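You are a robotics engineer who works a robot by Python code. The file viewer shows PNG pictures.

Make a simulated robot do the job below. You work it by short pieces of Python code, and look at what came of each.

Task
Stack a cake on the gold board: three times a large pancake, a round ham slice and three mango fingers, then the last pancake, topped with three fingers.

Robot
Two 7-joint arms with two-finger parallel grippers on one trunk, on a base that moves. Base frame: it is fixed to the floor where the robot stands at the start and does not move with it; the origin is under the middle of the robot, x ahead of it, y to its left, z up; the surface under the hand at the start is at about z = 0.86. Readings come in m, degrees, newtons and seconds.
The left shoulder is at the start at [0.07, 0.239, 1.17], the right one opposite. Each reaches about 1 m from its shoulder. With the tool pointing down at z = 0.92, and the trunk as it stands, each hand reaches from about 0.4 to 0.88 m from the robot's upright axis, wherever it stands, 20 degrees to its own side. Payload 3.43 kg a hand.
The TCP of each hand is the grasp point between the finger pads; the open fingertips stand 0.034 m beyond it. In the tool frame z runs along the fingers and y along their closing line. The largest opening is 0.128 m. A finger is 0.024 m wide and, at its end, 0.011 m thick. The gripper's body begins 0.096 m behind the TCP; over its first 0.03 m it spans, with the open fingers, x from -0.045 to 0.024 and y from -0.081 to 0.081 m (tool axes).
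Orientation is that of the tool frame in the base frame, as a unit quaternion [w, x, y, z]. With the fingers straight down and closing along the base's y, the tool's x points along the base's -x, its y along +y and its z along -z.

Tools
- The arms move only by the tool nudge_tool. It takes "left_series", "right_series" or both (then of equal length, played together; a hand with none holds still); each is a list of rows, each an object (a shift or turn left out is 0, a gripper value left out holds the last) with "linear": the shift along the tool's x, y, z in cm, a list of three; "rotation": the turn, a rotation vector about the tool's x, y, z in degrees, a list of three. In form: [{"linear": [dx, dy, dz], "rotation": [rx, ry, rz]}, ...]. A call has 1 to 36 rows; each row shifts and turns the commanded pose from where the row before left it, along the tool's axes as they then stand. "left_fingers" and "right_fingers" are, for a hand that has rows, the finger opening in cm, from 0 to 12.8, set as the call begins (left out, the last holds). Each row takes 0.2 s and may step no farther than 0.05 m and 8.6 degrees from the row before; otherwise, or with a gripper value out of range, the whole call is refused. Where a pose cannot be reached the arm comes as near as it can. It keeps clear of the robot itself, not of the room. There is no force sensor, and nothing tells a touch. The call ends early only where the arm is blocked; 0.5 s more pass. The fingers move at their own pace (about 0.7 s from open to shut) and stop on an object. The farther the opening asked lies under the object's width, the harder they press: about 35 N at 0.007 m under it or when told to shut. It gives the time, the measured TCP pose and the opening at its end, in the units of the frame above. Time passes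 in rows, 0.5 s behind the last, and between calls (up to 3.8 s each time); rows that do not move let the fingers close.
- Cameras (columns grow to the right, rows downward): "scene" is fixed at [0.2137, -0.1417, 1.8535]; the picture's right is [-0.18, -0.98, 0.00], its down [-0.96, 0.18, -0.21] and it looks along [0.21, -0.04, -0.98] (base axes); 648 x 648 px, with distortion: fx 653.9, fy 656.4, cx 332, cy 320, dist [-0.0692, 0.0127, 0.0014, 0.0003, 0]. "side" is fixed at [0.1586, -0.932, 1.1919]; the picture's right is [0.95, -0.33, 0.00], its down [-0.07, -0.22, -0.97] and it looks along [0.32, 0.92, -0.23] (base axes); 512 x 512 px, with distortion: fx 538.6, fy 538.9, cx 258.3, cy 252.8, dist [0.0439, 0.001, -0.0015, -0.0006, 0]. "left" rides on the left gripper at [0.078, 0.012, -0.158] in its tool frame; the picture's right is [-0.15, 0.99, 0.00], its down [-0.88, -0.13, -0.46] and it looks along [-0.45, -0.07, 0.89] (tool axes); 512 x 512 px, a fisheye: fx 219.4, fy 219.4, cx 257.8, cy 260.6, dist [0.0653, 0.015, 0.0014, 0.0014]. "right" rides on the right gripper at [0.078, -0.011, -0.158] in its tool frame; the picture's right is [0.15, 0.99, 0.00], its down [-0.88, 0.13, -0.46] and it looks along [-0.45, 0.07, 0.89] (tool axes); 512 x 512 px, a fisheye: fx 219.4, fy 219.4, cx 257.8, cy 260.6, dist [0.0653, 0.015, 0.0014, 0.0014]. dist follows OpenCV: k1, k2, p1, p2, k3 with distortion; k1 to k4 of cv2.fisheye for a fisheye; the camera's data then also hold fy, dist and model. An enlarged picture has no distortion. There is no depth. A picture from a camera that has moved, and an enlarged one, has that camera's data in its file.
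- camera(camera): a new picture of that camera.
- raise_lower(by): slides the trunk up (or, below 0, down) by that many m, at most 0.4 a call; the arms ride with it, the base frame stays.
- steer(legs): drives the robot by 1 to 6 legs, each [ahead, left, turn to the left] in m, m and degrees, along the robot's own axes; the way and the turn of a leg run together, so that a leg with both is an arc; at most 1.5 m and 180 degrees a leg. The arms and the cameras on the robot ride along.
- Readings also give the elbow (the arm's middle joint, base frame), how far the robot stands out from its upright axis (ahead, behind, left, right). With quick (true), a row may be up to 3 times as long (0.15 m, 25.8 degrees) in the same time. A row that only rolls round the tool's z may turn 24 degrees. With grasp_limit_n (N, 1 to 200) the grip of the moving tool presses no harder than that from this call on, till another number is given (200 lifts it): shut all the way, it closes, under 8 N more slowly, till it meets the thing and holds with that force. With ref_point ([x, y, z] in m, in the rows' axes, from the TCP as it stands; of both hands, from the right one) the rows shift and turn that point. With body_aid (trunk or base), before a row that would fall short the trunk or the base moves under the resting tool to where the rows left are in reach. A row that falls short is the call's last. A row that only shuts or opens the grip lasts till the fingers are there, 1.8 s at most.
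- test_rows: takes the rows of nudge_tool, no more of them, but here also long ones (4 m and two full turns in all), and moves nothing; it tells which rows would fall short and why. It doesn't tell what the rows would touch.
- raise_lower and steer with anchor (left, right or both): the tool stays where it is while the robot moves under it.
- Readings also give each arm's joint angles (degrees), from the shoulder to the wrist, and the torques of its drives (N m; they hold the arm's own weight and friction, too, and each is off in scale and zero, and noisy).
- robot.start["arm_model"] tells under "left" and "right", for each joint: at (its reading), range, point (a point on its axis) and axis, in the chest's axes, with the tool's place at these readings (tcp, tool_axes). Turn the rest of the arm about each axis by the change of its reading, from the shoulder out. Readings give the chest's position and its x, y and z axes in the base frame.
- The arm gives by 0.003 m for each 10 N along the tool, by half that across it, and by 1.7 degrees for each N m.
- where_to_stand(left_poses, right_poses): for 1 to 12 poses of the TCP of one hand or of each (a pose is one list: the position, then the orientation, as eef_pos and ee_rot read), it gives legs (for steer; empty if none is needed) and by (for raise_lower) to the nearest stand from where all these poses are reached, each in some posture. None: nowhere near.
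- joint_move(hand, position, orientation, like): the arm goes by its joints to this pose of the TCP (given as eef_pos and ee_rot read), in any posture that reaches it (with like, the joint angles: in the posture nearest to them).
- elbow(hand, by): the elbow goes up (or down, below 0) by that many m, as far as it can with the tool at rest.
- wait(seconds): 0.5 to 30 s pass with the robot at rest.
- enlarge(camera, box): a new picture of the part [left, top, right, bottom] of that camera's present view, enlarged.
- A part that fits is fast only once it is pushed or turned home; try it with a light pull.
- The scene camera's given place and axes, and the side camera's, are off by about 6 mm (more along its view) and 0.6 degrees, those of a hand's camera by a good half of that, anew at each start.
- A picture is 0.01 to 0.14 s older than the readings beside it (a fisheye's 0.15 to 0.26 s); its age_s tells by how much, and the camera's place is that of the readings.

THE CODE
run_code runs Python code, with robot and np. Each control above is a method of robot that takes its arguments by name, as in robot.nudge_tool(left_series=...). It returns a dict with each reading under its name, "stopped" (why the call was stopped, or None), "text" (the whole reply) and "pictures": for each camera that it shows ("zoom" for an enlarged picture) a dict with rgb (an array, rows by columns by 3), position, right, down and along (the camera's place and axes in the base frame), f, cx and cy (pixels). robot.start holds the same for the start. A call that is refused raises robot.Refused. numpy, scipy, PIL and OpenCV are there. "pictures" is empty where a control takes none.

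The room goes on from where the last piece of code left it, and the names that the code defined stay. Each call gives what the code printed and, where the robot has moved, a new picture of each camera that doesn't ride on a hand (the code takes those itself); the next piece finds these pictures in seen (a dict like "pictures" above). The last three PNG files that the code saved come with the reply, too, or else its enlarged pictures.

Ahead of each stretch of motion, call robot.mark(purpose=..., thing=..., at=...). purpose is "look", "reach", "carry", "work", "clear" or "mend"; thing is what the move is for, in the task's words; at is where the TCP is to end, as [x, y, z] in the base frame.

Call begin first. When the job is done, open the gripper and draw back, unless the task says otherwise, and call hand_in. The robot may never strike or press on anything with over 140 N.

Request:
begin()

```text
The code runs in /workdir/runs/start0.
time_s: 0.0
left_eef_pos: [0.5797, 0.0239, 1.1547]
left_ee_rot: [0.0, 0.0, 1.0, 0.001]
left_grip_width: 0.128
left_joint angles: [103.2, 16.0, -73.7, 89.6, -76.9, 109.5, -102.3]
left_joint torques: [24.18, -0.42, 6.48, -2.73, 0.03, 0.26, 0.19]
left_elbow: [0.473, 0.3267, 1.2717]
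right_eef_pos: [0.4702, -0.3761, 1.1935]
right_ee_rot: [-0.001, 0.001, 1.0, 0.001]
right_grip_width: 0.128
right_joint angles: [-13.7, 133.8, 26.0, 110.9, 131.9, -81.2, 33.2]
right_joint torques: [15.26, 10.29, 7.9, -6.81, -0.12, 0.06, -0.13]
right_elbow: [0.1723, -0.5384, 1.4606]
trunk travel left (down, up): [-0.65, 0.29]
robot x, y, heading: [0.001, 0.0024, -0.0]
stands out: [0.627, 0.299, 0.402, 0.629]
chest position: [0.0039, -0.0015, 1.1699]
chest axes: [[1.0, 0.0, -0.0037], [0.0, 1.0, 0.0012], [0.0037, -0.0012, 1.0]]
at 0 s; pictures: scene, side
```

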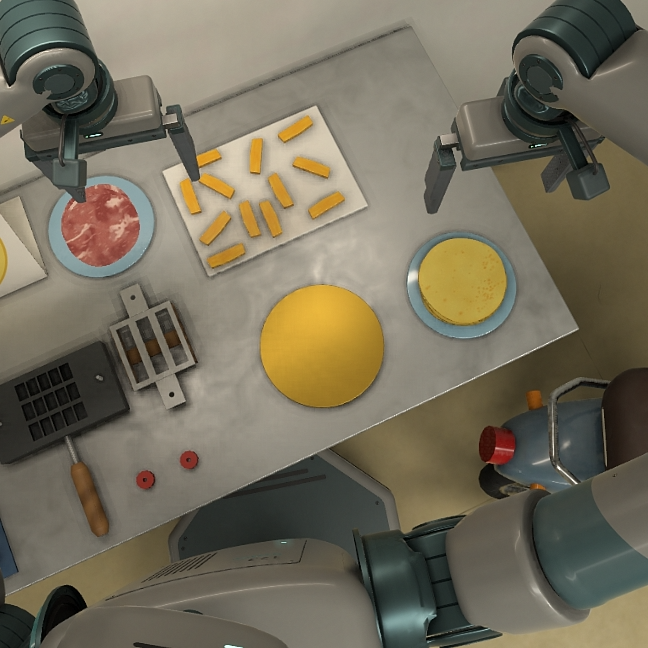

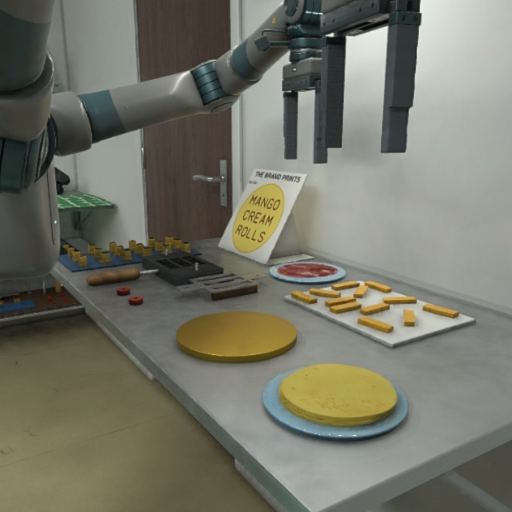

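```python
import json
print(robot.start.keys())
print(robot.start["arm_model"])
for k,v in robot.start['pictures'].items():
    print(k,{a:b for a,b in v.items() if a!='rgb'})
from PIL import Image
def save(p,name):
    Image.fromarray(p['rgb']).save(name)
r=robot.enlarge(camera='scene',box=[395,215,535,355]); zp=r['pictures']['zoom']; save(zp,'a.png');print({a:b for a,b in zp.items() if a!='rgb'}, zp['rgb'].shape)
r=robot.enlarge(camera='side',box=[255,330,415,490]); zps=r['pictures']['zoom']; save(zps,'b.png')
r=robot.enlarge(camera='side',box=[260,225,355,320]); zhs=r['pictures']['zoom']; save(zhs,'c.png')
```

```text
dict_keys(['stopped', 'text', 'time_s', 'left_eef_pos', 'left_ee_rot', 'left_grip_width', 'left_joint angles', 'left_joint torques', 'left_elbow', 'right_eef_pos', 'right_ee_rot', 'right_grip_width', 'right_joint angles', 'right_joint torques', 'right_elbow', 'trunk travel left (down, up)', 'robot x, y, heading', 'stands out', 'chest position', 'chest axes', 'pictures', 'arm_model'])
{'left': {'at': [103.15, 15.97, -73.71, 89.61, -76.88, 109.51, -102.27], 'range': [[-66.0, 170.0], [-23.0, 147.0], [-147.0, 147.0], [2.0, 144.0], [-164.0, 164.0], [-115.0, 115.0], [-172.0, 172.0]], 'point': [[0.0657, 0.1647, 0.0004], [0.0657, 0.2409, 0.0003], [0.1859, 0.2763, 0.0288], [0.4727, 0.3287, 0.1063], [0.5245, 0.2388, 0.1497], [0.5699, 0.0281, 0.2268], [0.5703, 0.028, 0.1718]], 'axis': [[0.0, -1.0, 0.0012], [-0.2311, 0.0012, 0.9729], [-0.9354, -0.2753, -0.2219], [0.297, -0.2709, -0.9157], [-0.1984, 0.9205, -0.3367], [0.9771, 0.2128, 0.006], [-0.0065, 0.0015, 1.0]], 'slides': [False, False, False, False, False, False, False], 'tcp': [0.5715, 0.0277, -0.0092], 'tool_axes': [[-1.0, -0.0003, -0.0065], [-0.0003, 1.0, -0.0015], [0.0065, -0.0015, -1.0]]}, 'right': {'at':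 [-13.67, 133.76, 26.0, 110.92, 131.95, -81.2, 33.17], 'range': [[-66.0, 170.0], [-23.0, 147.0], [-147.0, 147.0], [2.0, 144.0], [-164.0, 164.0], [-115.0, 115.0], [-172.0, 172.0]], 'point': [[0.0657, -0.1618, 0.0008], [0.0657, -0.238, 0.0009], [0.0864, -0.3307, 0.0875], [0.1656, -0.5372, 0.2926], [0.2707, -0.4974, 0.2983], [0.4602, -0.3736, 0.2643], [0.4605, -0.3736, 0.2093]], 'axis': [[0.0, -1.0, 0.0012], [-0.9725, 0.0003, 0.2328], [0.161, -0.7214, 0.6735], [-0.2752, 0.6225, 0.7326], [0.8279, 0.5409, -0.1486], [0.5475, -0.8368, 0.0043], [0.0062, -0.0011, -1.0]], 'slides': [False, False, False, False, False, False, False], 'tcp': [0.4616, -0.3738, 0.0283], 'tool_axes': [[-1.0, -0.0004, -0.0062], [-0.0004, 1.0, -0.0011], [0.0062, -0.0011, -1.0]]}}
scene {'position': array([ 0.2137, -0.1417,  1.8535]), 'right': array([-0.1808, -0.9835,  0.    ]), 'down': array([-0.9618,  0.1768, -0.209 ]), 'along': array([ 0.2056, -0.0378, -0.9779]), 'f': 653.9, 'cx': 332.0, 'cy': 320.0, 'fy': 656.4, 'dist': array([-0.0692,  0.0127,  0.0014,  0.0003,  0.    ]), 'model': 'radial', 'age_s': 0.028}
right {'position': array([ 0.394 , -0.3884,  1.3518]), 'right': array([-0.1453,  0.9894,  0.002 ]), 'down': array([0.8814, 0.1285, 0.4546]), 'along': array([ 0.4495,  0.0678, -0.8907]), 'f': 219.4, 'cx': 257.8, 'cy': 260.6, 'fy': 219.4, 'dist': array([0.0653, 0.015 , 0.0014, 0.0014]), 'model': 'fisheye', 'age_s': 0.179}
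left {'position': array([0.5034, 0.0354, 1.3144]), 'right': array([1.474e-01, 9.891e-01, 1.000e-04]), 'down': array([ 0.8807, -0.1313,  0.4551]), 'along': array([ 0.4501, -0.067 , -0.8905]), 'f': 219.4, 'cx': 257.8, 'cy': 260.6, 'fy': 219.4, 'dist': array([0.0653, 0.015 , 0.0014, 0.0014]), 'model': 'fisheye', 'age_s': 0.225}
side {'position': array([ 0.1586, -0.932 ,  1.1919]), 'right': array([ 0.9453, -0.3261,  0.    ]), 'down': array([-0.075 , -0.2173, -0.9732]), 'along': array([ 0.3173,  0.92  , -0.2299]), 'f': 538.6, 'cx': 258.3, 'cy': 252.8, 'fy': 538.9, 'dist': array([ 0.0439,  0.001 , -0.0015, -0.0006,  0.    ]), 'model': 'radial', 'age_s': 0.016}
{'position': array([ 0.2137, -0.1417,  1.8535]), 'right': array([-0.1808, -0.9835,  0.    ]), 'down': array([-0.9618,  0.1768, -0.209 ]), 'along': array([ 0.2056, -0.0378, -0.9779]), 'f': 2990.3, 'cx': -288.3, 'cy': 485.3, 'age_s': 0.028} (648, 648, 3)
at 0 s; pictures: a.png, b.png, c.png
```

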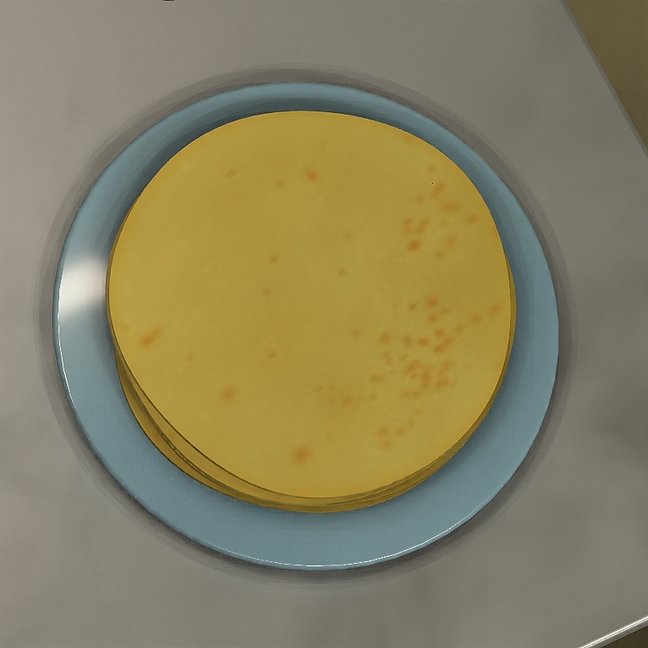

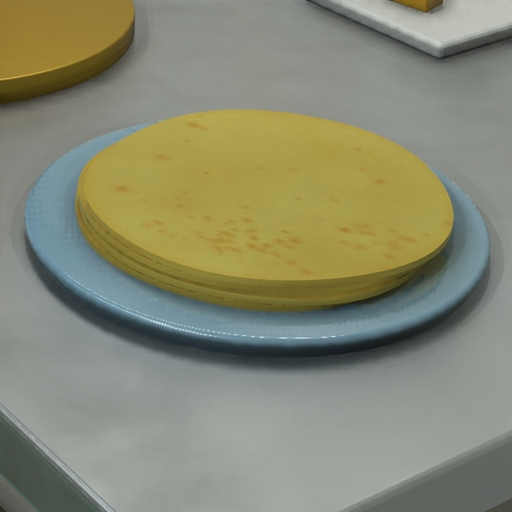

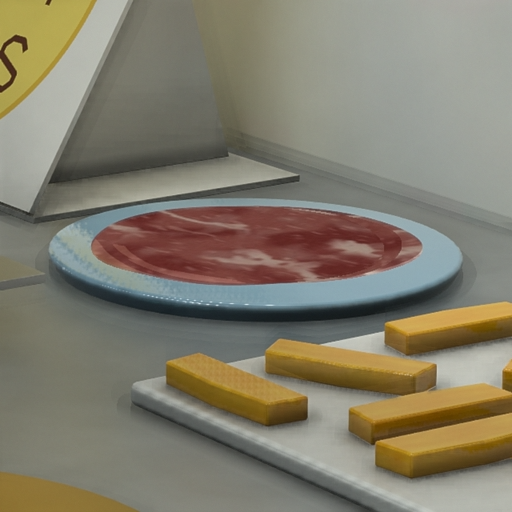

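```python
r=robot.enlarge(camera='scene',box=[37,163,167,293]); zh=r['pictures']['zoom']; save(zh,'a.png')
r=robot.enlarge(camera='scene',box=[155,85,375,305]); zm=r['pictures']['zoom']; save(zm,'b.png')
r=robot.enlarge(camera='side',box=[260,355,345,440]); zps2=r['pictures']['zoom']; save(zps2,'c.png')
```

```text
at 0 s; pictures: a.png, b.png, c.png
```

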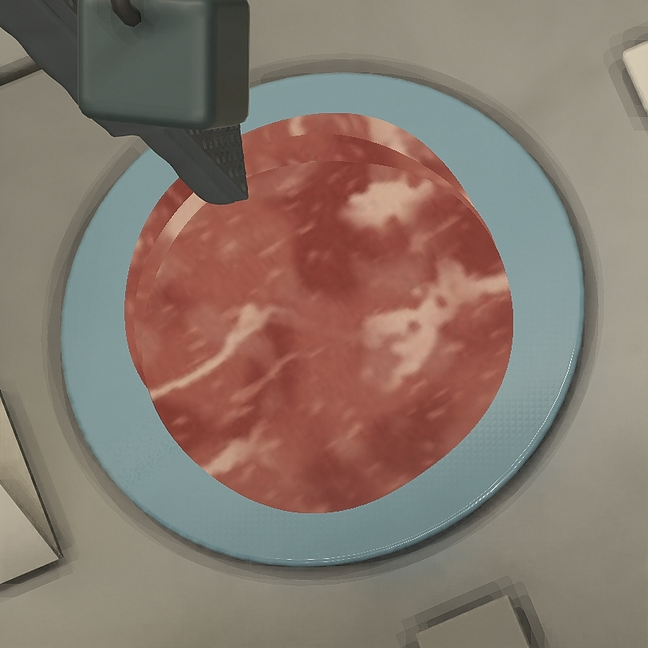

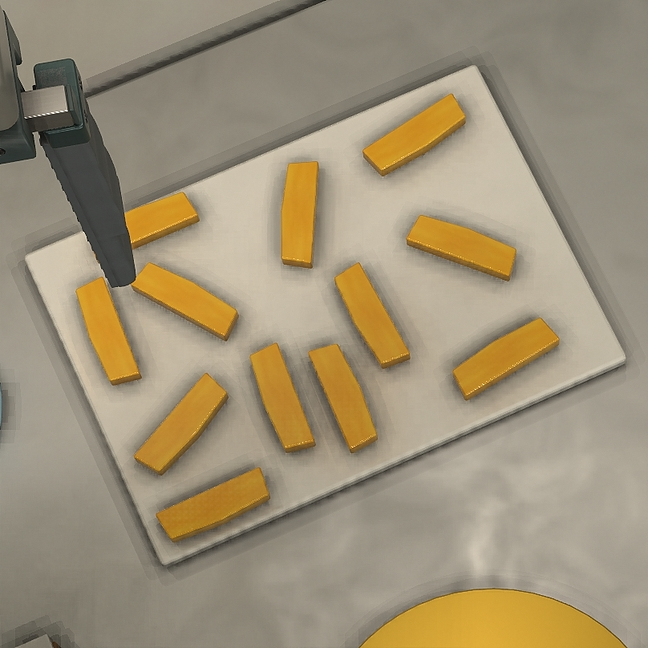

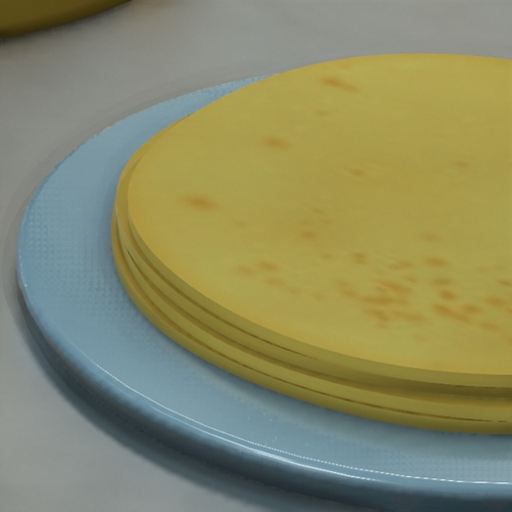

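```python
pl=robot.camera(camera='left')['pictures']['left']; save(pl,'a.png')
pr=robot.camera(camera='right')['pictures']['right']; save(pr,'b.png')
r=robot.enlarge(camera='side',box=[330,355,415,440]); zps3=r['pictures']['zoom']; save(zps3,'c.png')
```

```text
at 0 s; pictures: a.png, b.png, c.png
```

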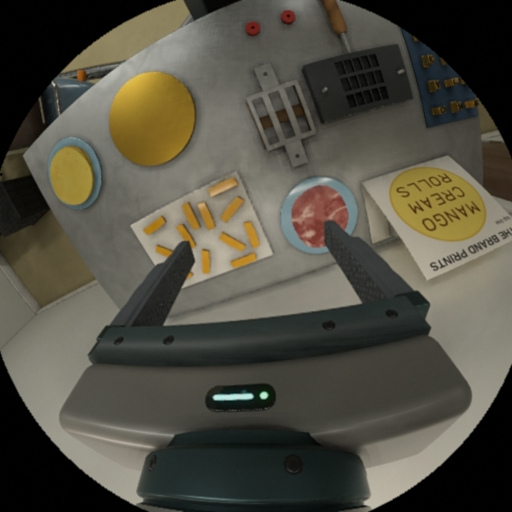

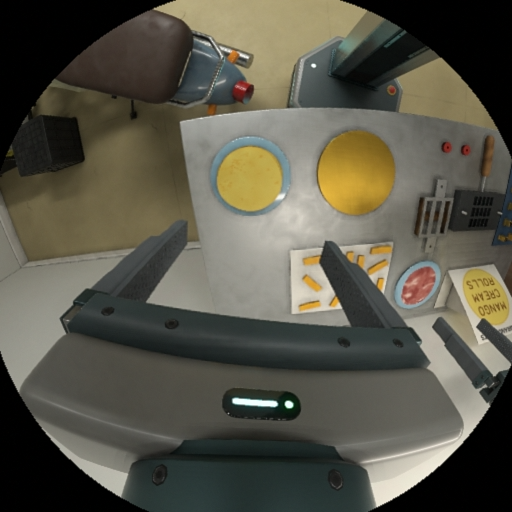

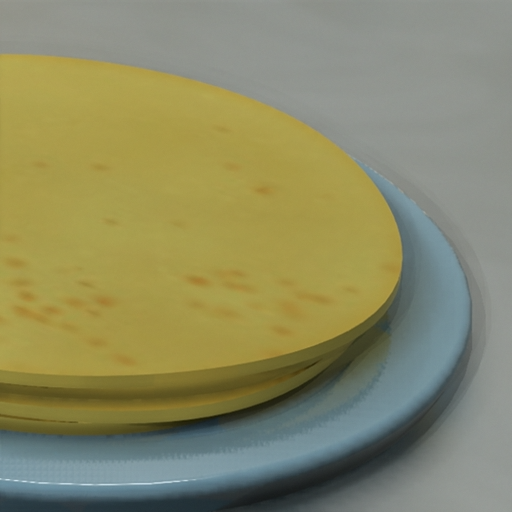

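```python
import cv2
from scipy.spatial.transform import Rotation as Rot
from scipy.optimize import least_squares
def Rcam(p):
    M=np.array([p['right'],p['down'],p['along']],float)
    U,S,Vt=np.linalg.svd(M); return U@Vt
def Kof(p): return np.array([[p['f'],0,p['cx']],[0,p.get('fy',p['f']),p['cy']],[0,0,1.]])
def ray(p,uv):
    uv=np.array(uv,float).reshape(-1,1,2)
    m=p.get('model')
    if m=='fisheye': n=cv2.fisheye.undistortPoints(uv,Kof(p),np.array(p['dist'],float))
    elif m=='radial': n=cv2.undistortPoints(uv,Kof(p),np.array(p['dist'],float))
    else: n=cv2.undistortPoints(uv,Kof(p),None)
    n=n.reshape(-1,2); d=np.c_[n,np.ones(len(n))]@Rcam(p)
    return d/np.linalg.norm(d,axis=1,keepdims=True)
def onz(p,uv,z):
    d=ray(p,uv); o=np.array(p['position']); t=(z-o[2])/d[:,2]
    return (o+d*t[:,None]).squeeze()
def proj(p,X):
    X=np.array(X,float).reshape(-1,3); c=(X-p['position'])@Rcam(p).T
    m=p.get('model')
    if m=='fisheye': u,_=cv2.fisheye.projectPoints(c.reshape(-1,1,3),np.zeros(3),np.zeros(3),Kof(p),np.array(p['dist'],float))
    else: u,_=cv2.projectPoints(c,np.zeros(3),np.zeros(3),Kof(p),np.array(p['dist'],float) if m else None)
    return u.reshape(-1,2).squeeze()
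def tri(*pairs):
    A=np.zeros((3,3));b=np.zeros(3);L=[]
    for p,uv in pairs:
        d=ray(p,uv)[0];o=np.array(p['position']);P=np.eye(3)-np.outer(d,d);A+=P;b+=P@o;L.append((P,o))
    X=np.linalg.solve(A,b); return X,[round(float(np.linalg.norm(P@(X-o))),4) for P,o in L]
S0=robot.start['pictures']
zms=robot.enlarge(camera='side',box=[280,220,480,420])['pictures']['zoom']; save(zms,'a.png')
zr=robot.enlarge(camera='right',box=[195,120,305,230])['pictures']['zoom']; save(zr,'b.png')
zl=robot.enlarge(camera='left',box=[125,150,285,310])['pictures']['zoom']; save(zl,'c.png')
print({a:b for a,b in zl.items() if a!='rgb'})
```

```text
{'position': array([0.5034, 0.0354, 1.3144]), 'right': array([1.474e-01, 9.891e-01, 1.000e-04]), 'down': array([ 0.8807, -0.1313,  0.4551]), 'along': array([ 0.4501, -0.067 , -0.8905]), 'f': 596.9, 'cx': 432.0, 'cy': 360.0, 'age_s': 0.225}
at 0 s; pictures: a.png, b.png, c.png
```

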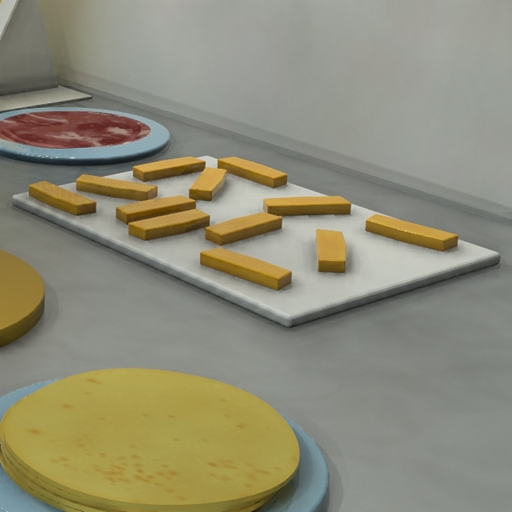

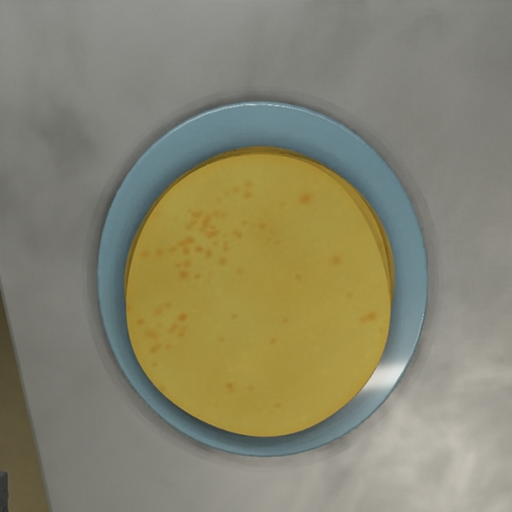

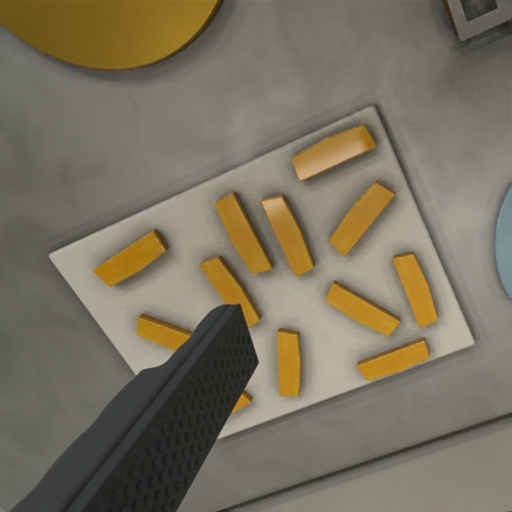

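```python
zr2=robot.enlarge(camera='right',box=[280,225,410,355])['pictures']['zoom']; save(zr2,'a.png')
zl2=robot.enlarge(camera='left',box=[270,165,370,265])['pictures']['zoom']; save(zl2,'b.png')
zl3=robot.enlarge(camera='left',box=[40,60,210,230])['pictures']['zoom']; save(zl3,'c.png')
obs={'A':[(zm,(163,564)),(zms,(13,197)),(zl,(374,106))],
'B':[(zm,(625,358)),(zms,(289,318)),(zl,(50,256))],
'C':[(zm,(474,66)),(zms,(500,254))],
'D':[(zm,(26,257)),(zms,(207,156)),(zl,(474,343))],
's1':[(zp,(302,454)),(zr,(306,199)),(zps,(123,188))],
's2':[(zp,(229,394)),(zr,(336,260)),(zps,(162,157))],
's3':[(zp,(150,338)),(zr,(370,317)),(zps,(197,126))],
's4':[(zp,(312,175)),(zr,(230,386)),(zps,(379,182))],
's5':[(zp,(414,245)),(zr,(184,316)),(zps,(345,230))]}
np.set_printoptions(precision=4,suppress=True,linewidth=150)
for k,v in obs.items():
    print(k,tri(*v), tri(*v[:2])[0])
```

```text
A (array([ 0.5282, -0.0062,  0.8688]), [0.0052, 0.0036, 0.0025]) [ 0.5289 -0.0034  0.8672]
B (array([ 0.5973, -0.2734,  0.8687]), [0.0043, 0.0036, 0.0023]) [ 0.5992 -0.2714  0.8664]
C (array([ 0.792 , -0.2219,  0.865 ]), [0.0056, 0.0056]) [ 0.792  -0.2219  0.865 ]
D (array([0.7187, 0.0419, 0.8689]), [0.0071, 0.0053, 0.0034]) [0.721  0.046  0.8667]
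s1 (array([ 0.3945, -0.3777,  0.8797]), [0.0028, 0.0027, 0.001]) [ 0.3957 -0.3796  0.8628]
s2 (array([ 0.4193, -0.3583,  0.8793]), [0.0029, 0.0029, 0.0011]) [ 0.4214 -0.3599  0.8609]
s3 (array([ 0.4438, -0.3365,  0.8788]), [0.0032, 0.0026, 0.0017]) [ 0.4461 -0.3372  0.861 ]
s4 (array([ 0.4895, -0.4038,  0.8789]), [0.0037, 0.0034, 0.0013]) [ 0.4964 -0.4084  0.8481]
s5 (array([ 0.4583, -0.432 ,  0.879 ]), [0.0033, 0.003, 0.0013]) [ 0.4625 -0.4367  0.8538]
at 0 s; pictures: a.png, b.png, c.png
```

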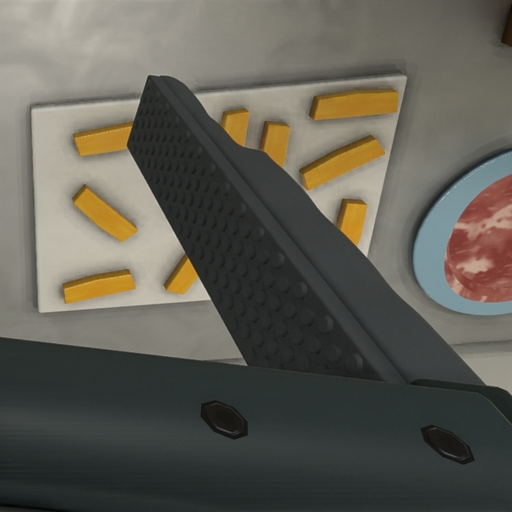

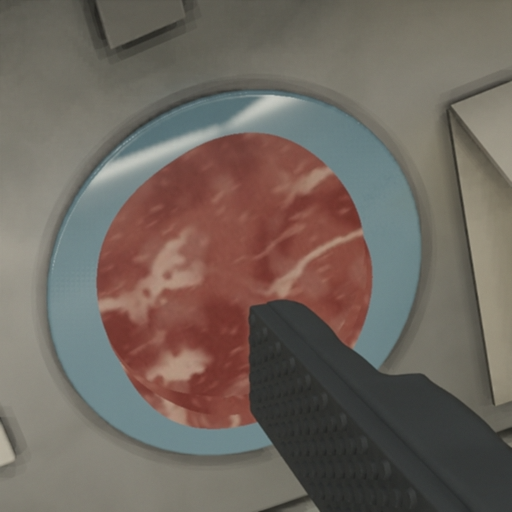

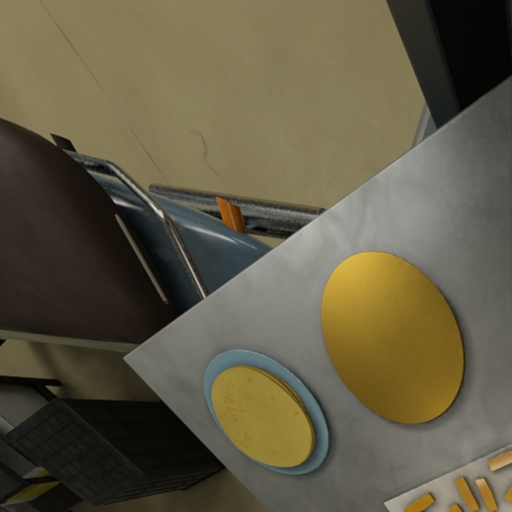

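```python
def tipcorners(pos,q,w):
    R=Rot.from_quat([q[1],q[2],q[3],q[0]]).as_matrix()
    out={}
    for s in (1,-1):
        for sx in (1,-1):
            for o in (0,1):
                out[(s,sx,o)]=np.array(pos)+R@np.array([sx*0.012,s*(w/2+o*0.011),0.034])
    return out
def overlay(p,pts,name,col=(255,0,0),r=2):
    im=p['rgb'].copy()
    for X in pts:
        u=proj(p,X)
        if np.all(np.abs(u)<1e4): cv2.circle(im,(int(round(u[0])),int(round(u[1]))),r,col,-1)
    Image.fromarray(im).save(name)
st=robot.start
TL=tipcorners(st['left_eef_pos'],st['left_ee_rot'],0.128);TR=tipcorners(st['right_eef_pos'],st['right_ee_rot'],0.128)
zf1=robot.enlarge(camera='side',box=[275,50,420,195])['pictures']['zoom']
zf2=robot.enlarge(camera='scene',box=[400,120,620,340])['pictures']['zoom']
zf3=robot.enlarge(camera='scene',box=[50,90,210,250])['pictures']['zoom']
pts=list(TL.values())+list(TR.values())
overlay(zf1,pts,'a.png',r=1);overlay(zf2,pts,'b.png',r=1);overlay(zf3,pts,'c.png',r=1)
```

```text
at 0 s; pictures: a.png, b.png, c.png
```

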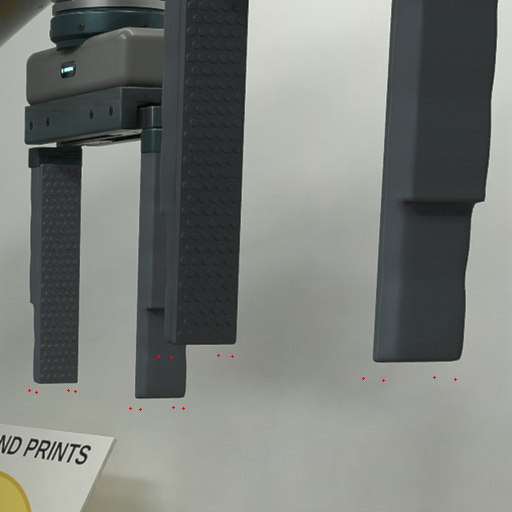

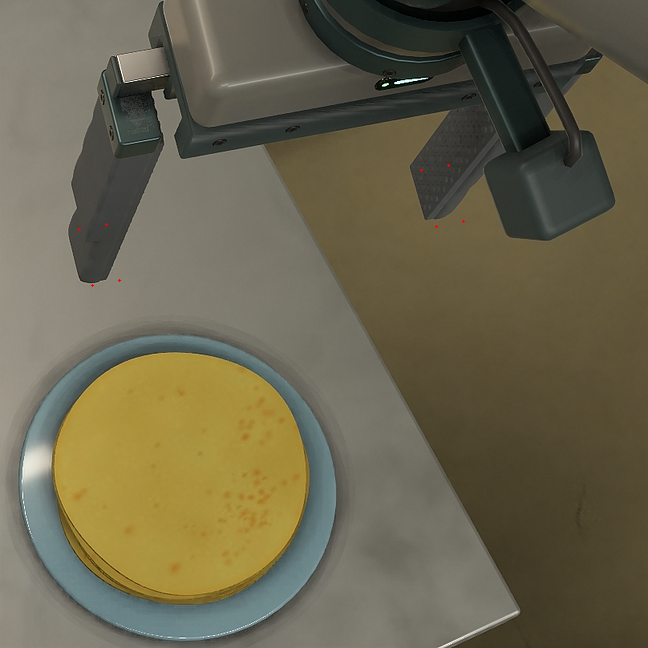

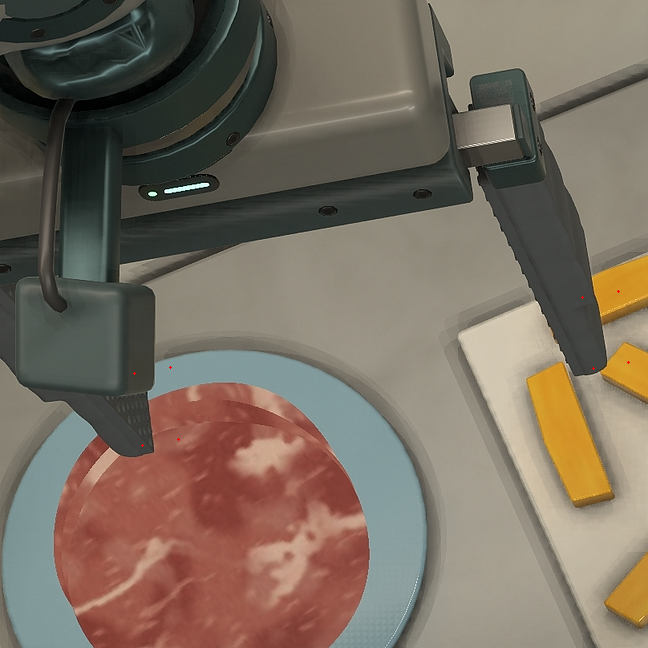

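```python
for p in (zp,zh,zm,zf2,zf3,S0['scene']): p['cam']='scene'
for p in (zps,zhs,zps2,zps3,zms,zf1,S0['side']): p['cam']='side'
for p in (zl,zl2,zl3,pl,S0['left']): p['cam']='left'
for p in (zr,zr2,pr,S0['right']): p['cam']='right'
CAMS=['scene','side','left','right']
CORR={c:np.zeros(6) for c in CAMS}
def cor(p,C=None):
    c=(C or CORR)[p['cam']]; R=Rcam(p); q=dict(p)
    q['position']=np.array(p['position'])+R.T@c[:3]
    R2=Rot.from_rotvec(c[3:]).as_matrix()@R
    q['right'],q['down'],q['along']=R2
    return q
# tool x = -base x, so sx=+1 is the corner nearer to the robot
known=[(zf1,TR[(1,1,0)],(173,345)),(zf1,TR[(1,-1,0)],(237,344)),(zf1,TR[(-1,1,0)],(373,361)),
(zf1,TL[(1,1,0)],(40,383)),(zf1,TL[(1,-1,0)],(77,382)),(zf1,TL[(-1,1,0)],(135,398)),
(zf2,TR[(1,1,0)],(106,279)),(zf2,TR[(-1,1,0)],(425,219)),(zf2,TR[(-1,-1,0)],(411,164)),
(zf3,TL[(1,1,0)],(153,452)),(zf3,TL[(-1,1,0)],(572,375)),
(zr2,TR[(1,1,0)],(148,76)),(zr2,TR[(1,-1,0)],(127,147)),
(zl2,TL[(1,1,0)],(250,307)),(zl2,TL[(1,-1,0)],(250,404)),(zl,TL[(-1,1,0)],(240,305)),(zl,TL[(-1,-1,0)],(258,362))]
for p,X,u in known: print(p['cam'],proj(p,X),u)
obs['A'].append((zr2,(407,74)));obs['B'].append((zr2,(31,105)));obs['C'].append((zr2,(39,311)))
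obs['B'].append((zl3,(385,499)))
obs['tc']=[(zf2,(520,611)),(zl3,(124,357)),(pr,(180.5,121.5))]
obs['ham1']=[(zh,(413,327)),(zl2,(167,274))]
obs['ham2']=[(zh,(441,302)),(zl2,(146,293))]
obs['ham3']=[(zh,(151,394)),(zl2,(362,233))]
obs['sign']=[(zh,(60,557)),(zl2,(450,105)),(zhs,(34,217))]
def BA(obs,known,verbose=True):
    keys=list(obs); X0=np.array([tri(*[(cor(p),u) for p,u in obs[k]])[0] for k in keys])
    def res(x,show=False):
        C={c:x[6*i:6*i+6] for i,c in enumerate(CAMS)}; X=x[24:].reshape(-1,3); r=[]
        cache={}
        def cc(p):
            if id(p) not in cache: cache[id(p)]=cor(p,C)
            return cache[id(p)]
        for c in CAMS:
            s=1 if c in('scene','side') else 0.6
            r+=list(C[c][:3]/(np.array([0.004,0.004,0.006])*s))+list(C[c][3:]/(np.radians(0.45)*s))
        for k,Xk in zip(keys,X):
            for p,u in obs[k]:
                e=proj(cc(p),Xk)-u; dist=np.linalg.norm(Xk-p['position']); sg=np.hypot(1.0,0.0004*p['f']/dist)
                r+=list(e/sg)
                if show: print(k,p['cam'],e.round(1),end='; ')
        for p,Xk,u in known:
            e=proj(cc(p),Xk)-u; dist=np.linalg.norm(Xk-p['position']); sg=np.hypot(1.0,0.0008*p['f']/dist)
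            r+=list(e/sg)
            if show: print('K',p['cam'],e.round(1),end='; ')
        return np.array(r)
    x0=np.r_[np.concatenate([CORR[c] for c in CAMS]),X0.ravel()]
    s=least_squares(res,x0,loss='soft_l1',x_scale=0.01)
    if verbose: res(s.x,True);print()
    for i,c in enumerate(CAMS):
        CORR[c]=s.x[6*i:6*i+6]; print(c,CORR[c][:3]*1000,np.degrees(CORR[c][3:]))
    return dict(zip(keys,s.x[24:].reshape(-1,3)))
P=BA(obs,known)
for k,v in P.items(): print(k,v)
```

```text
side [171.2342 357.1102] (173, 345)
side [232.3671 356.1994] (237, 344)
side [362.7766 377.956 ] (373, 361)
side [ 36.4163 391.6561] (40, 383)
side [ 75.4122 390.7586] (77, 382)
side [130.4392 407.8232] (135, 398)
scene [119.2998 280.3221] (106, 279)
scene [436.4451 225.7952] (425, 219)
scene [421.4119 170.0859] (411, 164)
scene [178.1137 438.6411] (153, 452)
scene [593.052  368.4313] (572, 375)
right [151.5235  69.536 ] (148, 76)
right [129.0682 140.7437] (127, 147)
left [248.3422 297.4556] (250, 307)
left [249.1891 406.0164] (250, 404)
left [243.7677 297.3851] (240, 305)
left [262.8348 358.5335] (258, 362)
A scene [-0.9  0.4]; A side [ 0.1 -0.5]; A left [-0.2 -0.6]; A right [-1.6  0.3]; B scene [0.2 0.3]; B side [0.1 0.7]; B left [-0.2 -0.9]; B right [1.2 3.2]; B left [-0.6  4.2]; C scene [ 0.3 -1.3]; C side [-0.3  0.1]; C right [ 0.5 -1. ]; D scene [-0.   0.1]; D side [ 0.1 -0. ]; D left [0. 0.]; s1 scene [ 0.  -0.2]; s1 right [ 0.2 -0.4]; s1 side [0.3 0.1]; s2 scene [-0.1  0.1]; s2 right [ 0.3 -0.7]; s2 side [ 1.  -0.1]; s3 scene [-0.5 -0.6]; s3 right [-0.6 -0.3]; s3 side [-0.5 -0. ]; s4 scene [ 0.1 -0. ]; s4 right [ 0.5 -0.5]; s4 side [ 0.6 -0.1]; s5 scene [0.  0.3]; s5 right [-0.4  0.9]; s5 side [-0.5  0. ]; tc scene [-0.3  0.6]; tc left [-0.3  1.1]; tc right [-0.4  0.3]; ham1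 scene [ 0.3 -0.3]; ham1 left [ 0.3 -0.2]; ham2 scene [ 0.4 -0.5]; ham2 left [ 0.5 -0.4]; ham3 scene [0.2 0. ]; ham3 left [0.2 0. ]; sign scene [-0.   0.9]; sign left [-0.2  1.7]; sign side [-0.5 -0.2]; K side [ 1.9 -0.8]; K side [-0.5 -1. ]; K side [-4.8  1.1]; K side [-0.1  0.3]; K side [2.  0.2]; K side [-0.7  0.3]; K scene [ 2.  -1.1]; K scene [0.3 0.4]; K scene [-1.5 -0.3]; K scene [ 0.5 -0.4]; K scene [-1.1  1.1]; K right [ 0.8 -0.3]; K right [-0.7  1.2]; K left [-2.1 -4.4]; K left [-1.   7.8]; K left [ 0.9 -3.9]; K left [2.3 0.4]; 
scene [-0.0157  0.4625  4.2262] [-0.125  -0.2717 -0.7269]
side [0.7278 2.4448 4.3621] [ 0.0628  0.1833 -0.3135]
left [ 1.4477 -1.4763  1.4984] [ 0.0246  0.2361 -0.0094]
right [ 2.2533 -0.3225  4.0753] [-0.5201  0.0541  0.0385]
A [ 0.5275 -0.0089  0.8668]
B [ 0.595  -0.2771  0.8661]
C [ 0.7862 -0.2292  0.8654]
D [0.7179 0.038  0.8663]
s1 [ 0.3918 -0.3791  0.8794]
s2 [ 0.4165 -0.36    0.879 ]
s3 [ 0.4409 -0.3384  0.8785]
s4 [ 0.4859 -0.4055  0.8784]
s5 [ 0.455  -0.4334  0.8785]
tc [ 0.3358 -0.56    0.8604]
ham1 [0.6318 0.1175 0.8751]
ham2 [0.6401 0.1082 0.8718]
ham3 [0.6282 0.2066 0.8681]
sign [0.5805 0.2439 0.8622]
at 0 s; pictures: none, as the robot has not moved
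```

```python
def enl(cam,box):
    p=robot.enlarge(camera=cam,box=[int(b) for b in box])['pictures']['zoom']; p['cam']=cam; return p
def circfit(P):
    P=np.array(P)[:,:2];A=np.c_[2*P,np.ones(len(P))];s=np.linalg.lstsq(A,(P**2).sum(1),rcond=None)[0]
    r=np.sqrt(s[2]+s[0]**2+s[1]**2); return s[:2],r,np.abs(np.linalg.norm(P-s[:2],axis=1)-r).max()
def hsv(p): return cv2.cvtColor(np.ascontiguousarray(p['rgb']),cv2.COLOR_RGB2HSV)
def contour(mask,at):
    m=cv2.morphologyEx(mask.astype(np.uint8),cv2.MORPH_OPEN,np.ones((3,3),np.uint8))
    cs,_=cv2.findContours(m,cv2.RETR_EXTERNAL,cv2.CHAIN_APPROX_NONE)
    for c in cs:
        if cv2.pointPolygonTest(c,tuple(map(float,at)),False)>=0: return c.reshape(-1,2).astype(float)
zb=enl('scene',[250,275,395,420]); zbs=enl('side',[165,270,310,415])
H=hsv(zb); c=contour((H[...,1]>120),(324,324)); 
for z in (0.865,0.87): print('board',z,circfit(onz(cor(zb),c,z)))
top=[(107,290),(112,250),(140,190),(190,143),(250,117),(300,111),(360,119),(420,143),(470,184),(500,236),(511,300),(504,360),(480,420),(430,472),(380,491),(330,497),(270,486),(200,450),(150,400),(118,345)]
T=onz(cor(zp),top,0.879); print(circfit(T)); cc_=circfit(T)[0]; print(np.c_[np.degrees(np.arctan2(*(T[:,:2]-cc_).T[::-1])),np.linalg.norm(T[:,:2]-cc_,axis=1)].T)
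H=hsv(zp); c=contour((H[...,0]>80)&(H[...,0]<115)&(H[...,1]>30)|(H[...,1]>120),(324,324)); print('plate',circfit(onz(cor(zp),c,0.868)))
hamo=[(151,394),(138,340),(146,290),(175,235),(300,163),(340,161),(400,168),(460,195),(500,250),(513,315),(503,370),(470,425),(410,480),(360,506),(315,513),(260,504),(200,466)]
T=onz(cor(zh),hamo,0.871); print('ham',circfit(T))
im=zp['rgb'].copy()
for u in top: cv2.circle(im,u,2,(255,0,0),-1)
Image.fromarray(im).save('a.png'); save(zbs,'b.png')
zhs2=enl('side',[265,232,350,317])
zhs3=enl('side',[265,255,310,300]); save(zhs3,'c.png')
```

```text
board 0.865 (array([ 0.3875, -0.1622]), np.float64(0.09485463196777455), np.float64(0.0010010383362242664))
board 0.87 (array([ 0.3866, -0.1621]), np.float64(0.09437277951409104), np.float64(0.000995953157266971))
(array([ 0.443 , -0.3952]), np.float64(0.06769592392126467), np.float64(0.0022921276530585982))
[[  76.0947   64.3415   44.7536   24.3215    4.9049   -9.9249  -27.6607  -46.3378  -64.7767  -82.062  -101.2964 -119.5294 -138.7744 -159.6152
  -174.6309  171.2551  154.0944  131.4384  110.7883   92.3315]
 [   0.0692    0.0692    0.0687    0.0679    0.0672    0.0667    0.0666    0.0676    0.0686    0.0681    0.0668    0.0667    0.0683    0.0698
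     0.0688    0.068     0.0664    0.0654    0.0658    0.0679]]
plate (array([ 0.4371, -0.3969]), np.float64(0.08301452814865505), np.float64(0.014294446072045705))
ham (array([0.6378, 0.1469]), np.float64(0.06098138168222582), np.float64(0.0018353885758432692))
at 0 s; pictures: a.png, b.png, c.png
```

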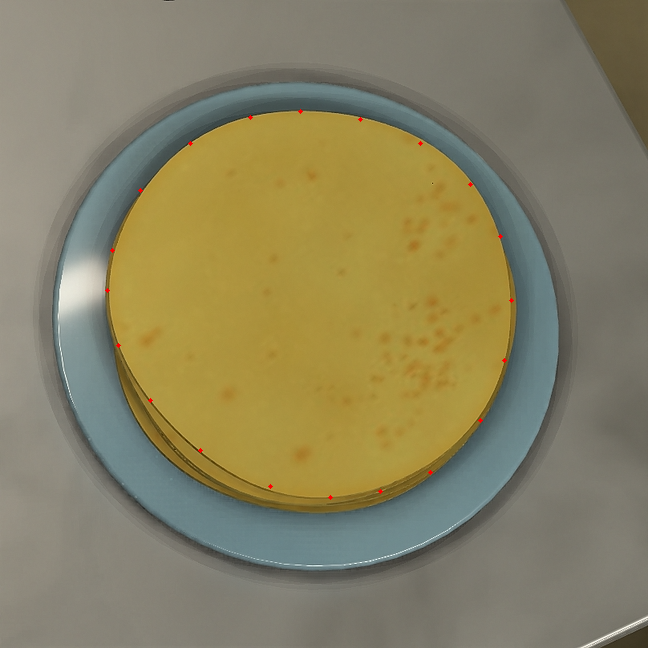

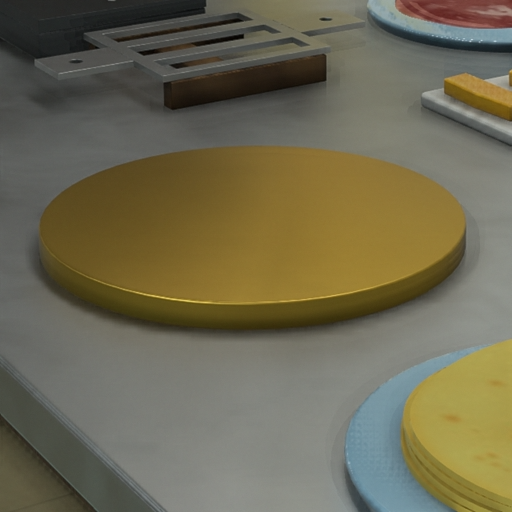

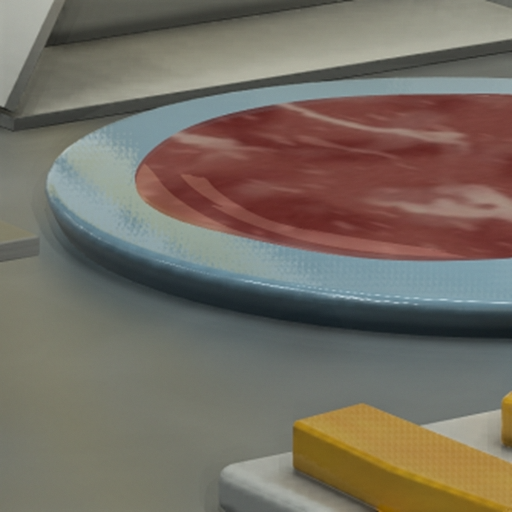

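```python
sc=cor(S0['scene'])
print('wall',onz(sc,[(190,112),(410,26),(20,186)],0.86))
print('front edge',onz(sc,[(578,329),(300,455),(20,587)],0.86))
print('sign',onz(sc,[(20,197),(47,275),(0,297)],0.862))
print('sign top',tri((cor(S0['side']),(307,174)),(cor(pl),(428,280))))
# board height: front of the top rim in side view
def hgt(p,uv,c,r):
    d=ray(cor(p),uv)[0];o=cor(p)['position'];a=d[:2]@d[:2];b=2*d[:2]@(o[:2]-c);cq=(o[:2]-c)@(o[:2]-c)-r*r
    D=np.sqrt(b*b-4*a*cq); return [(o+d*t).round(4) for t in((-b-D)/2/a,(-b+D)/2/a)]
cb=np.array([0.3866,-0.1621])
print('board near top',hgt(zbs,(250,303),cb,0.0944)[0],'bottom',hgt(zbs,(250,328),cb,0.0944)[0],'far top',hgt(zbs,(250,146),cb,0.0944)[1])
cp=np.array([0.443,-0.3952])
for v in (374,388,402,420,434): print(v,hgt(zps2,(480,v),cp,0.0675)[0])
R0=np.diag([-1.,1,-1])
def Ryaw(deg): return Rot.from_euler('z',deg,degrees=True).as_matrix()@R0
def q2R(q): return Rot.from_quat([q[1],q[2],q[3],q[0]]).as_matrix()
def R2q(R): q=Rot.from_matrix(R).as_quat(); return [float(q[3]),float(q[0]),float(q[1]),float(q[2])]
CMD={h:(np.array(st[h+'_eef_pos']),Ryaw(0)) for h in('left','right')}
LAST=st
def torows(start,poses):
    p,R=start;rows=[]
    for p2,R2 in poses:
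        rows.append({'linear':[float(x) for x in (R.T@(np.array(p2)-p)*100).round(4)],'rotation':[float(x) for x in np.degrees(Rot.from_matrix(R.T@R2).as_rotvec()).round(4)]})
        p,R=np.array(p2),R2
    return rows
def test(h,wps):
    poses=[(np.array(p,float),Ryaw(y) if np.isscalar(y) else y) for p,y in wps]
    r=robot.test_rows(**{h+'_series':torows(CMD[h],poses)}); print(h,r['text'])
test('right',[((0.443,-0.395,0.91),0),((0.443,-0.395,1.0),0),((0.387,-0.162,1.0),0),((0.387,-0.162,0.905),0),((0.387,-0.162,1.0),0),((0.74,-0.2,0.9),0)])
test('left',[((0.638,0.147,0.90),0),((0.638,0.147,1.0),0),((0.387,-0.162,1.0),0),((0.387,-0.162,0.905),0)])
test('left',[((0.638,0.147,0.90),-45),((0.638,0.147,1.0),-45),((0.387,-0.162,1.0),-45),((0.387,-0.162,0.905),-45)])
```

```text
wall [[ 0.8194 -0.0201  0.86  ]
 [ 0.9104 -0.4201  0.86  ]
 [ 0.7447  0.2765  0.86  ]]
front edge [[ 0.3354 -0.5587  0.86  ]
 [ 0.2322 -0.0989  0.86  ]
 [ 0.1233  0.3374  0.86  ]]
sign [[0.7242 0.2772 0.862 ]
 [0.5824 0.2451 0.862 ]
 [0.5616 0.3236 0.862 ]]
sign top (array([0.6961, 0.2726, 1.0721]), [0.0003, 0.0003])
board near top [ 0.3573 -0.2518  0.8729] bottom [ 0.3571 -0.2518  0.8622] far top [ 0.4112 -0.071   0.872 ]
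374 [ 0.4141 -0.4562  0.8791]
388 [ 0.4141 -0.4562  0.8763]
402 [ 0.4142 -0.4563  0.8735]
420 [ 0.4143 -0.4563  0.8699]
434 [ 0.4144 -0.4563  0.8671]
right right hand would fall short: row 6 (row 6: joint 1, 2 at its end (1 is at the shoulder); short by 0.158 m and 0.0 degrees; another posture of the arm reaches the last pose; with body_aid the robot looks for a place from which the rows are in reach)
left every row is in reach
left every row is in reach
at 0 s; pictures: scene, side
```

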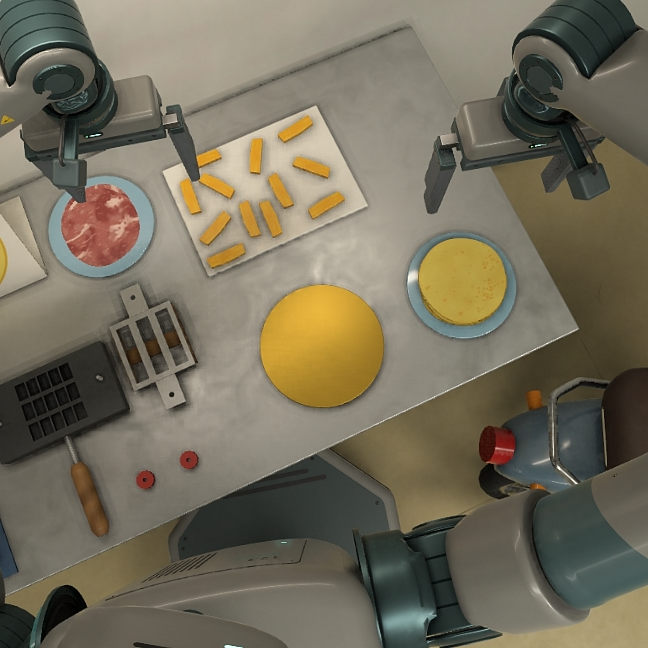

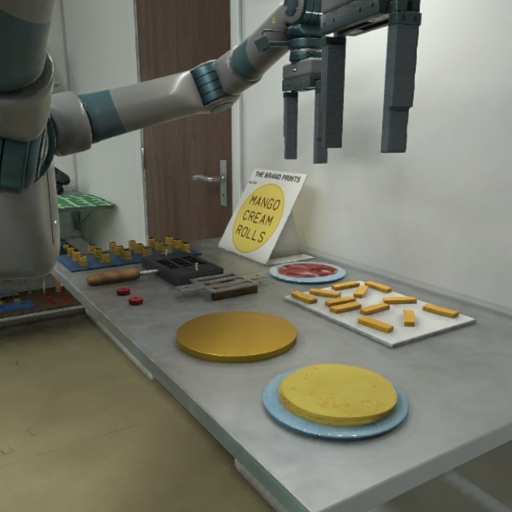

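```python
from scipy.spatial.transform import Slerp
def path(start,wps,v=0.04,acc=0.014,blend=0.05,rot_span=(0,1),vend=0.006,wmax=8.0):
    """smooth path through wps (positions); wps[-1]=(pos,yaw/R)"""
    p0,Ra=start; pts=[np.array(p0,float)]+[np.array(w,float) for w in wps[:-1]]+[np.array(wps[-1][0],float)]
    Rb=wps[-1][1]; Rb=Ra if Rb is None else (Ryaw(Rb) if np.isscalar(Rb) else Rb)
    dense=[pts[0]]
    for i in range(1,len(pts)-1):
        a,b,c=pts[i-1],pts[i],pts[i+1]; la,lc=np.linalg.norm(b-a),np.linalg.norm(c-b)
        ra=min(blend,la*(0.5 if i>1 else 0.7)); rc=min(blend,lc*(0.5 if i<len(pts)-2 else 0.7))
        s,e=b+(a-b)/la*ra,b+(c-b)/lc*rc
        for t in np.linspace(0,1,20): dense.append((1-t)**2*s+2*t*(1-t)*b+t*t*e)
    dense.append(pts[-1]); dense=np.array(dense)
    s=np.r_[0,np.cumsum(np.linalg.norm(np.diff(dense,axis=0),axis=1))]; L=s[-1]
    rv=Rot.from_matrix(Rb@Ra.T).as_rotvec(); ang=np.degrees(np.linalg.norm(rv))
    for n in range(1,80):
        k=np.arange(n); w=np.minimum(np.minimum(acc*(k+0.7),vend+acc*(n-1-k)),v)
        if w.sum()<L and n<79: continue
        u=np.cumsum(w)/w.sum()
        # rotation: even in time over the rows that lie within rot_span
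        uu=np.r_[0,u]; tt=np.arange(n+1)
        t0,t1=np.interp(rot_span,uu,tt); f=np.clip((tt-t0)/(t1-t0),0,1); f=0.6*f+0.4*(3*f*f-2*f**3)
        if ang*np.diff(f).max()<=wmax: break
    return [(np.array([np.interp(ui*L,s,dense[:,j]) for j in range(3)]),Rot.from_rotvec(rv*fi).as_matrix()@Ra) for ui,fi in zip(u,f[1:])]
def hold(pose,n): return [pose]*n
def yawof(R): return np.degrees(np.arctan2(-R[1,0],-R[0,0]))
def report(r,hs=('left','right')):
    for h in hs:
        e=np.array(r[h+'_eef_pos'])-CMD[h][0]; dr=np.degrees(Rot.from_matrix(q2R(r[h+'_ee_rot'])@CMD[h][1].T).as_rotvec())
        print(h,'pos',r[h+'_eef_pos'],'err mm',(e*1000).round(1),'rot err',dr.round(2),'yaw %.1f'%yawof(CMD[h][1]),'grip',r[h+'_grip_width'],'q',r[h+'_joint angles'],'tq',r[h+'_joint torques'])
    print('t',r['time_s'],'stopped',r['stopped'],'chest',r['chest position'])
def run(left=None,right=None,lf=None,rf=None,quiet=False,**kw):
    global LAST
    ser={h:s for h,s in(('left',left),('right',right)) if s}
    n=max(len(s) for s in ser.values()); assert n<=36,n
    a=dict(kw)
    for h,s in ser.items(): a[h+'_series']=torows(CMD[h],list(s)+[s[-1]]*(n-len(s)))
    if lf is not None: a['left_fingers']=float(lf)
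    if rf is not None: a['right_fingers']=float(rf)
    r=robot.nudge_tool(**a); LAST=r
    for h,s in ser.items(): CMD[h]=(np.array(s[-1][0]),s[-1][1])
    if not quiet or r['stopped']: report(r,list(ser))
    if r['stopped']: print(r['text']); raise RuntimeError('stopped')
    return r
def check(h,poses,start=None):
    rows=torows(CMD[h],poses)
    if len(rows)>36:
        idx=np.unique(np.linspace(0,len(poses)-1,36).round().astype(int)); rows=torows(CMD[h],[poses[i] for i in idx])
    t=robot.test_rows(**{h+'_series':rows})['text']; print(h,len(poses),t); return 'every row' in t
def cam(c):
    p=robot.camera(camera=c)['pictures'][c]; p['cam']=c; return p
def zoomat(c,X,half,base=None):
    b=cor(base or (S0[c] if c in('scene','side') else cam(c))); u=proj(b,X); n=b['rgb'].shape[0]
    u=np.clip(u,half,n-half); return enl(c,[u[0]-half,u[1]-half,u[0]+half,u[1]+half])
TIP=0.034
test('right',[((0.443,-0.395,0.91),70),((0.443,-0.395,1.0),70),((0.387,-0.162,1.0),70),((0.387,-0.162,0.905),70),((0.387,-0.162,1.0),70),((0.443,-0.395,1.0),70)])
P1=path(CMD['right'],[((0.443,-0.3952,0.879+TIP+0.03),70)])
if check('right',P1):
    robot.mark(purpose='reach',thing='large pancake',at=[0.443,-0.3952,0.912])
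    r=run(right=P1,rf=5.0); print(r['text']); print(r['pictures'].keys())
    h1=cam('right'); save(h1,'a.png')
    z1=zoomat('right',(0.443,-0.395,0.879),75,h1); save(z1,'b.png')
    z1s=zoomat('side',(0.443,-0.395,0.895),75); save(z1s,'c.png')
```

```text
right every row is in reach
right 11 every row is in reach
right pos [0.4429, -0.3947, 0.9428] err mm [-0.1  0.5 -0.2] rot err [ 0.03  0.16 -0.04] yaw 70.0 grip 0.0499 q [-36.4, 118.4, 24.0, 128.4, 99.1, -64.1, -19.0] tq [17.31, 9.97, 8.33, -3.38, -0.07, 0.05, -0.07]
t 3.7 stopped None chest [0.0037, -0.0008, 1.1684]
time_s: 3.7
left_eef_pos: [0.5798, 0.024, 1.1549]
left_ee_rot: [0.0, 0.0, 1.0, 0.001]
left_grip_width: 0.128
left_joint angles: [103.3, 15.9, -73.7, 89.5, -76.8, 109.7, -102.3]
left_joint torques: [25.29, -0.41, 6.76, -3.34, 0.08, 0.17, -0.1]
left_elbow: [0.473, 0.3267, 1.2717]
right_eef_pos: [0.4429, -0.3947, 0.9428]
right_ee_rot: [-0.001, -0.573, 0.819, 0.001]
right_grip_width: 0.0499
right_joint angles: [-36.4, 118.4, 24.0, 128.4, 99.1, -64.1, -19.0]
right_joint torques: [17.31, 9.97, 8.33, -3.38, -0.07, 0.05, -0.07]
right_elbow: [0.2219, -0.6099, 1.3224]
right joints allow a turn about the tool's z of: [200.0, -150.0]
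trunk travel left (down, up): [-0.65, 0.29]
robot x, y, heading: [0.001, 0.0024, -0.0]
stands out: [0.627, 0.299, 0.401, 0.699]
chest position: [0.0037, -0.0008, 1.1684]
chest axes: [[1.0, 0.0, -0.0038], [0.0, 1.0, 0.0015], [0.0038, -0.0015, 1.0]]
dict_keys([])
at 4 s; pictures: scene, side, a.png, b.png, c.png
```

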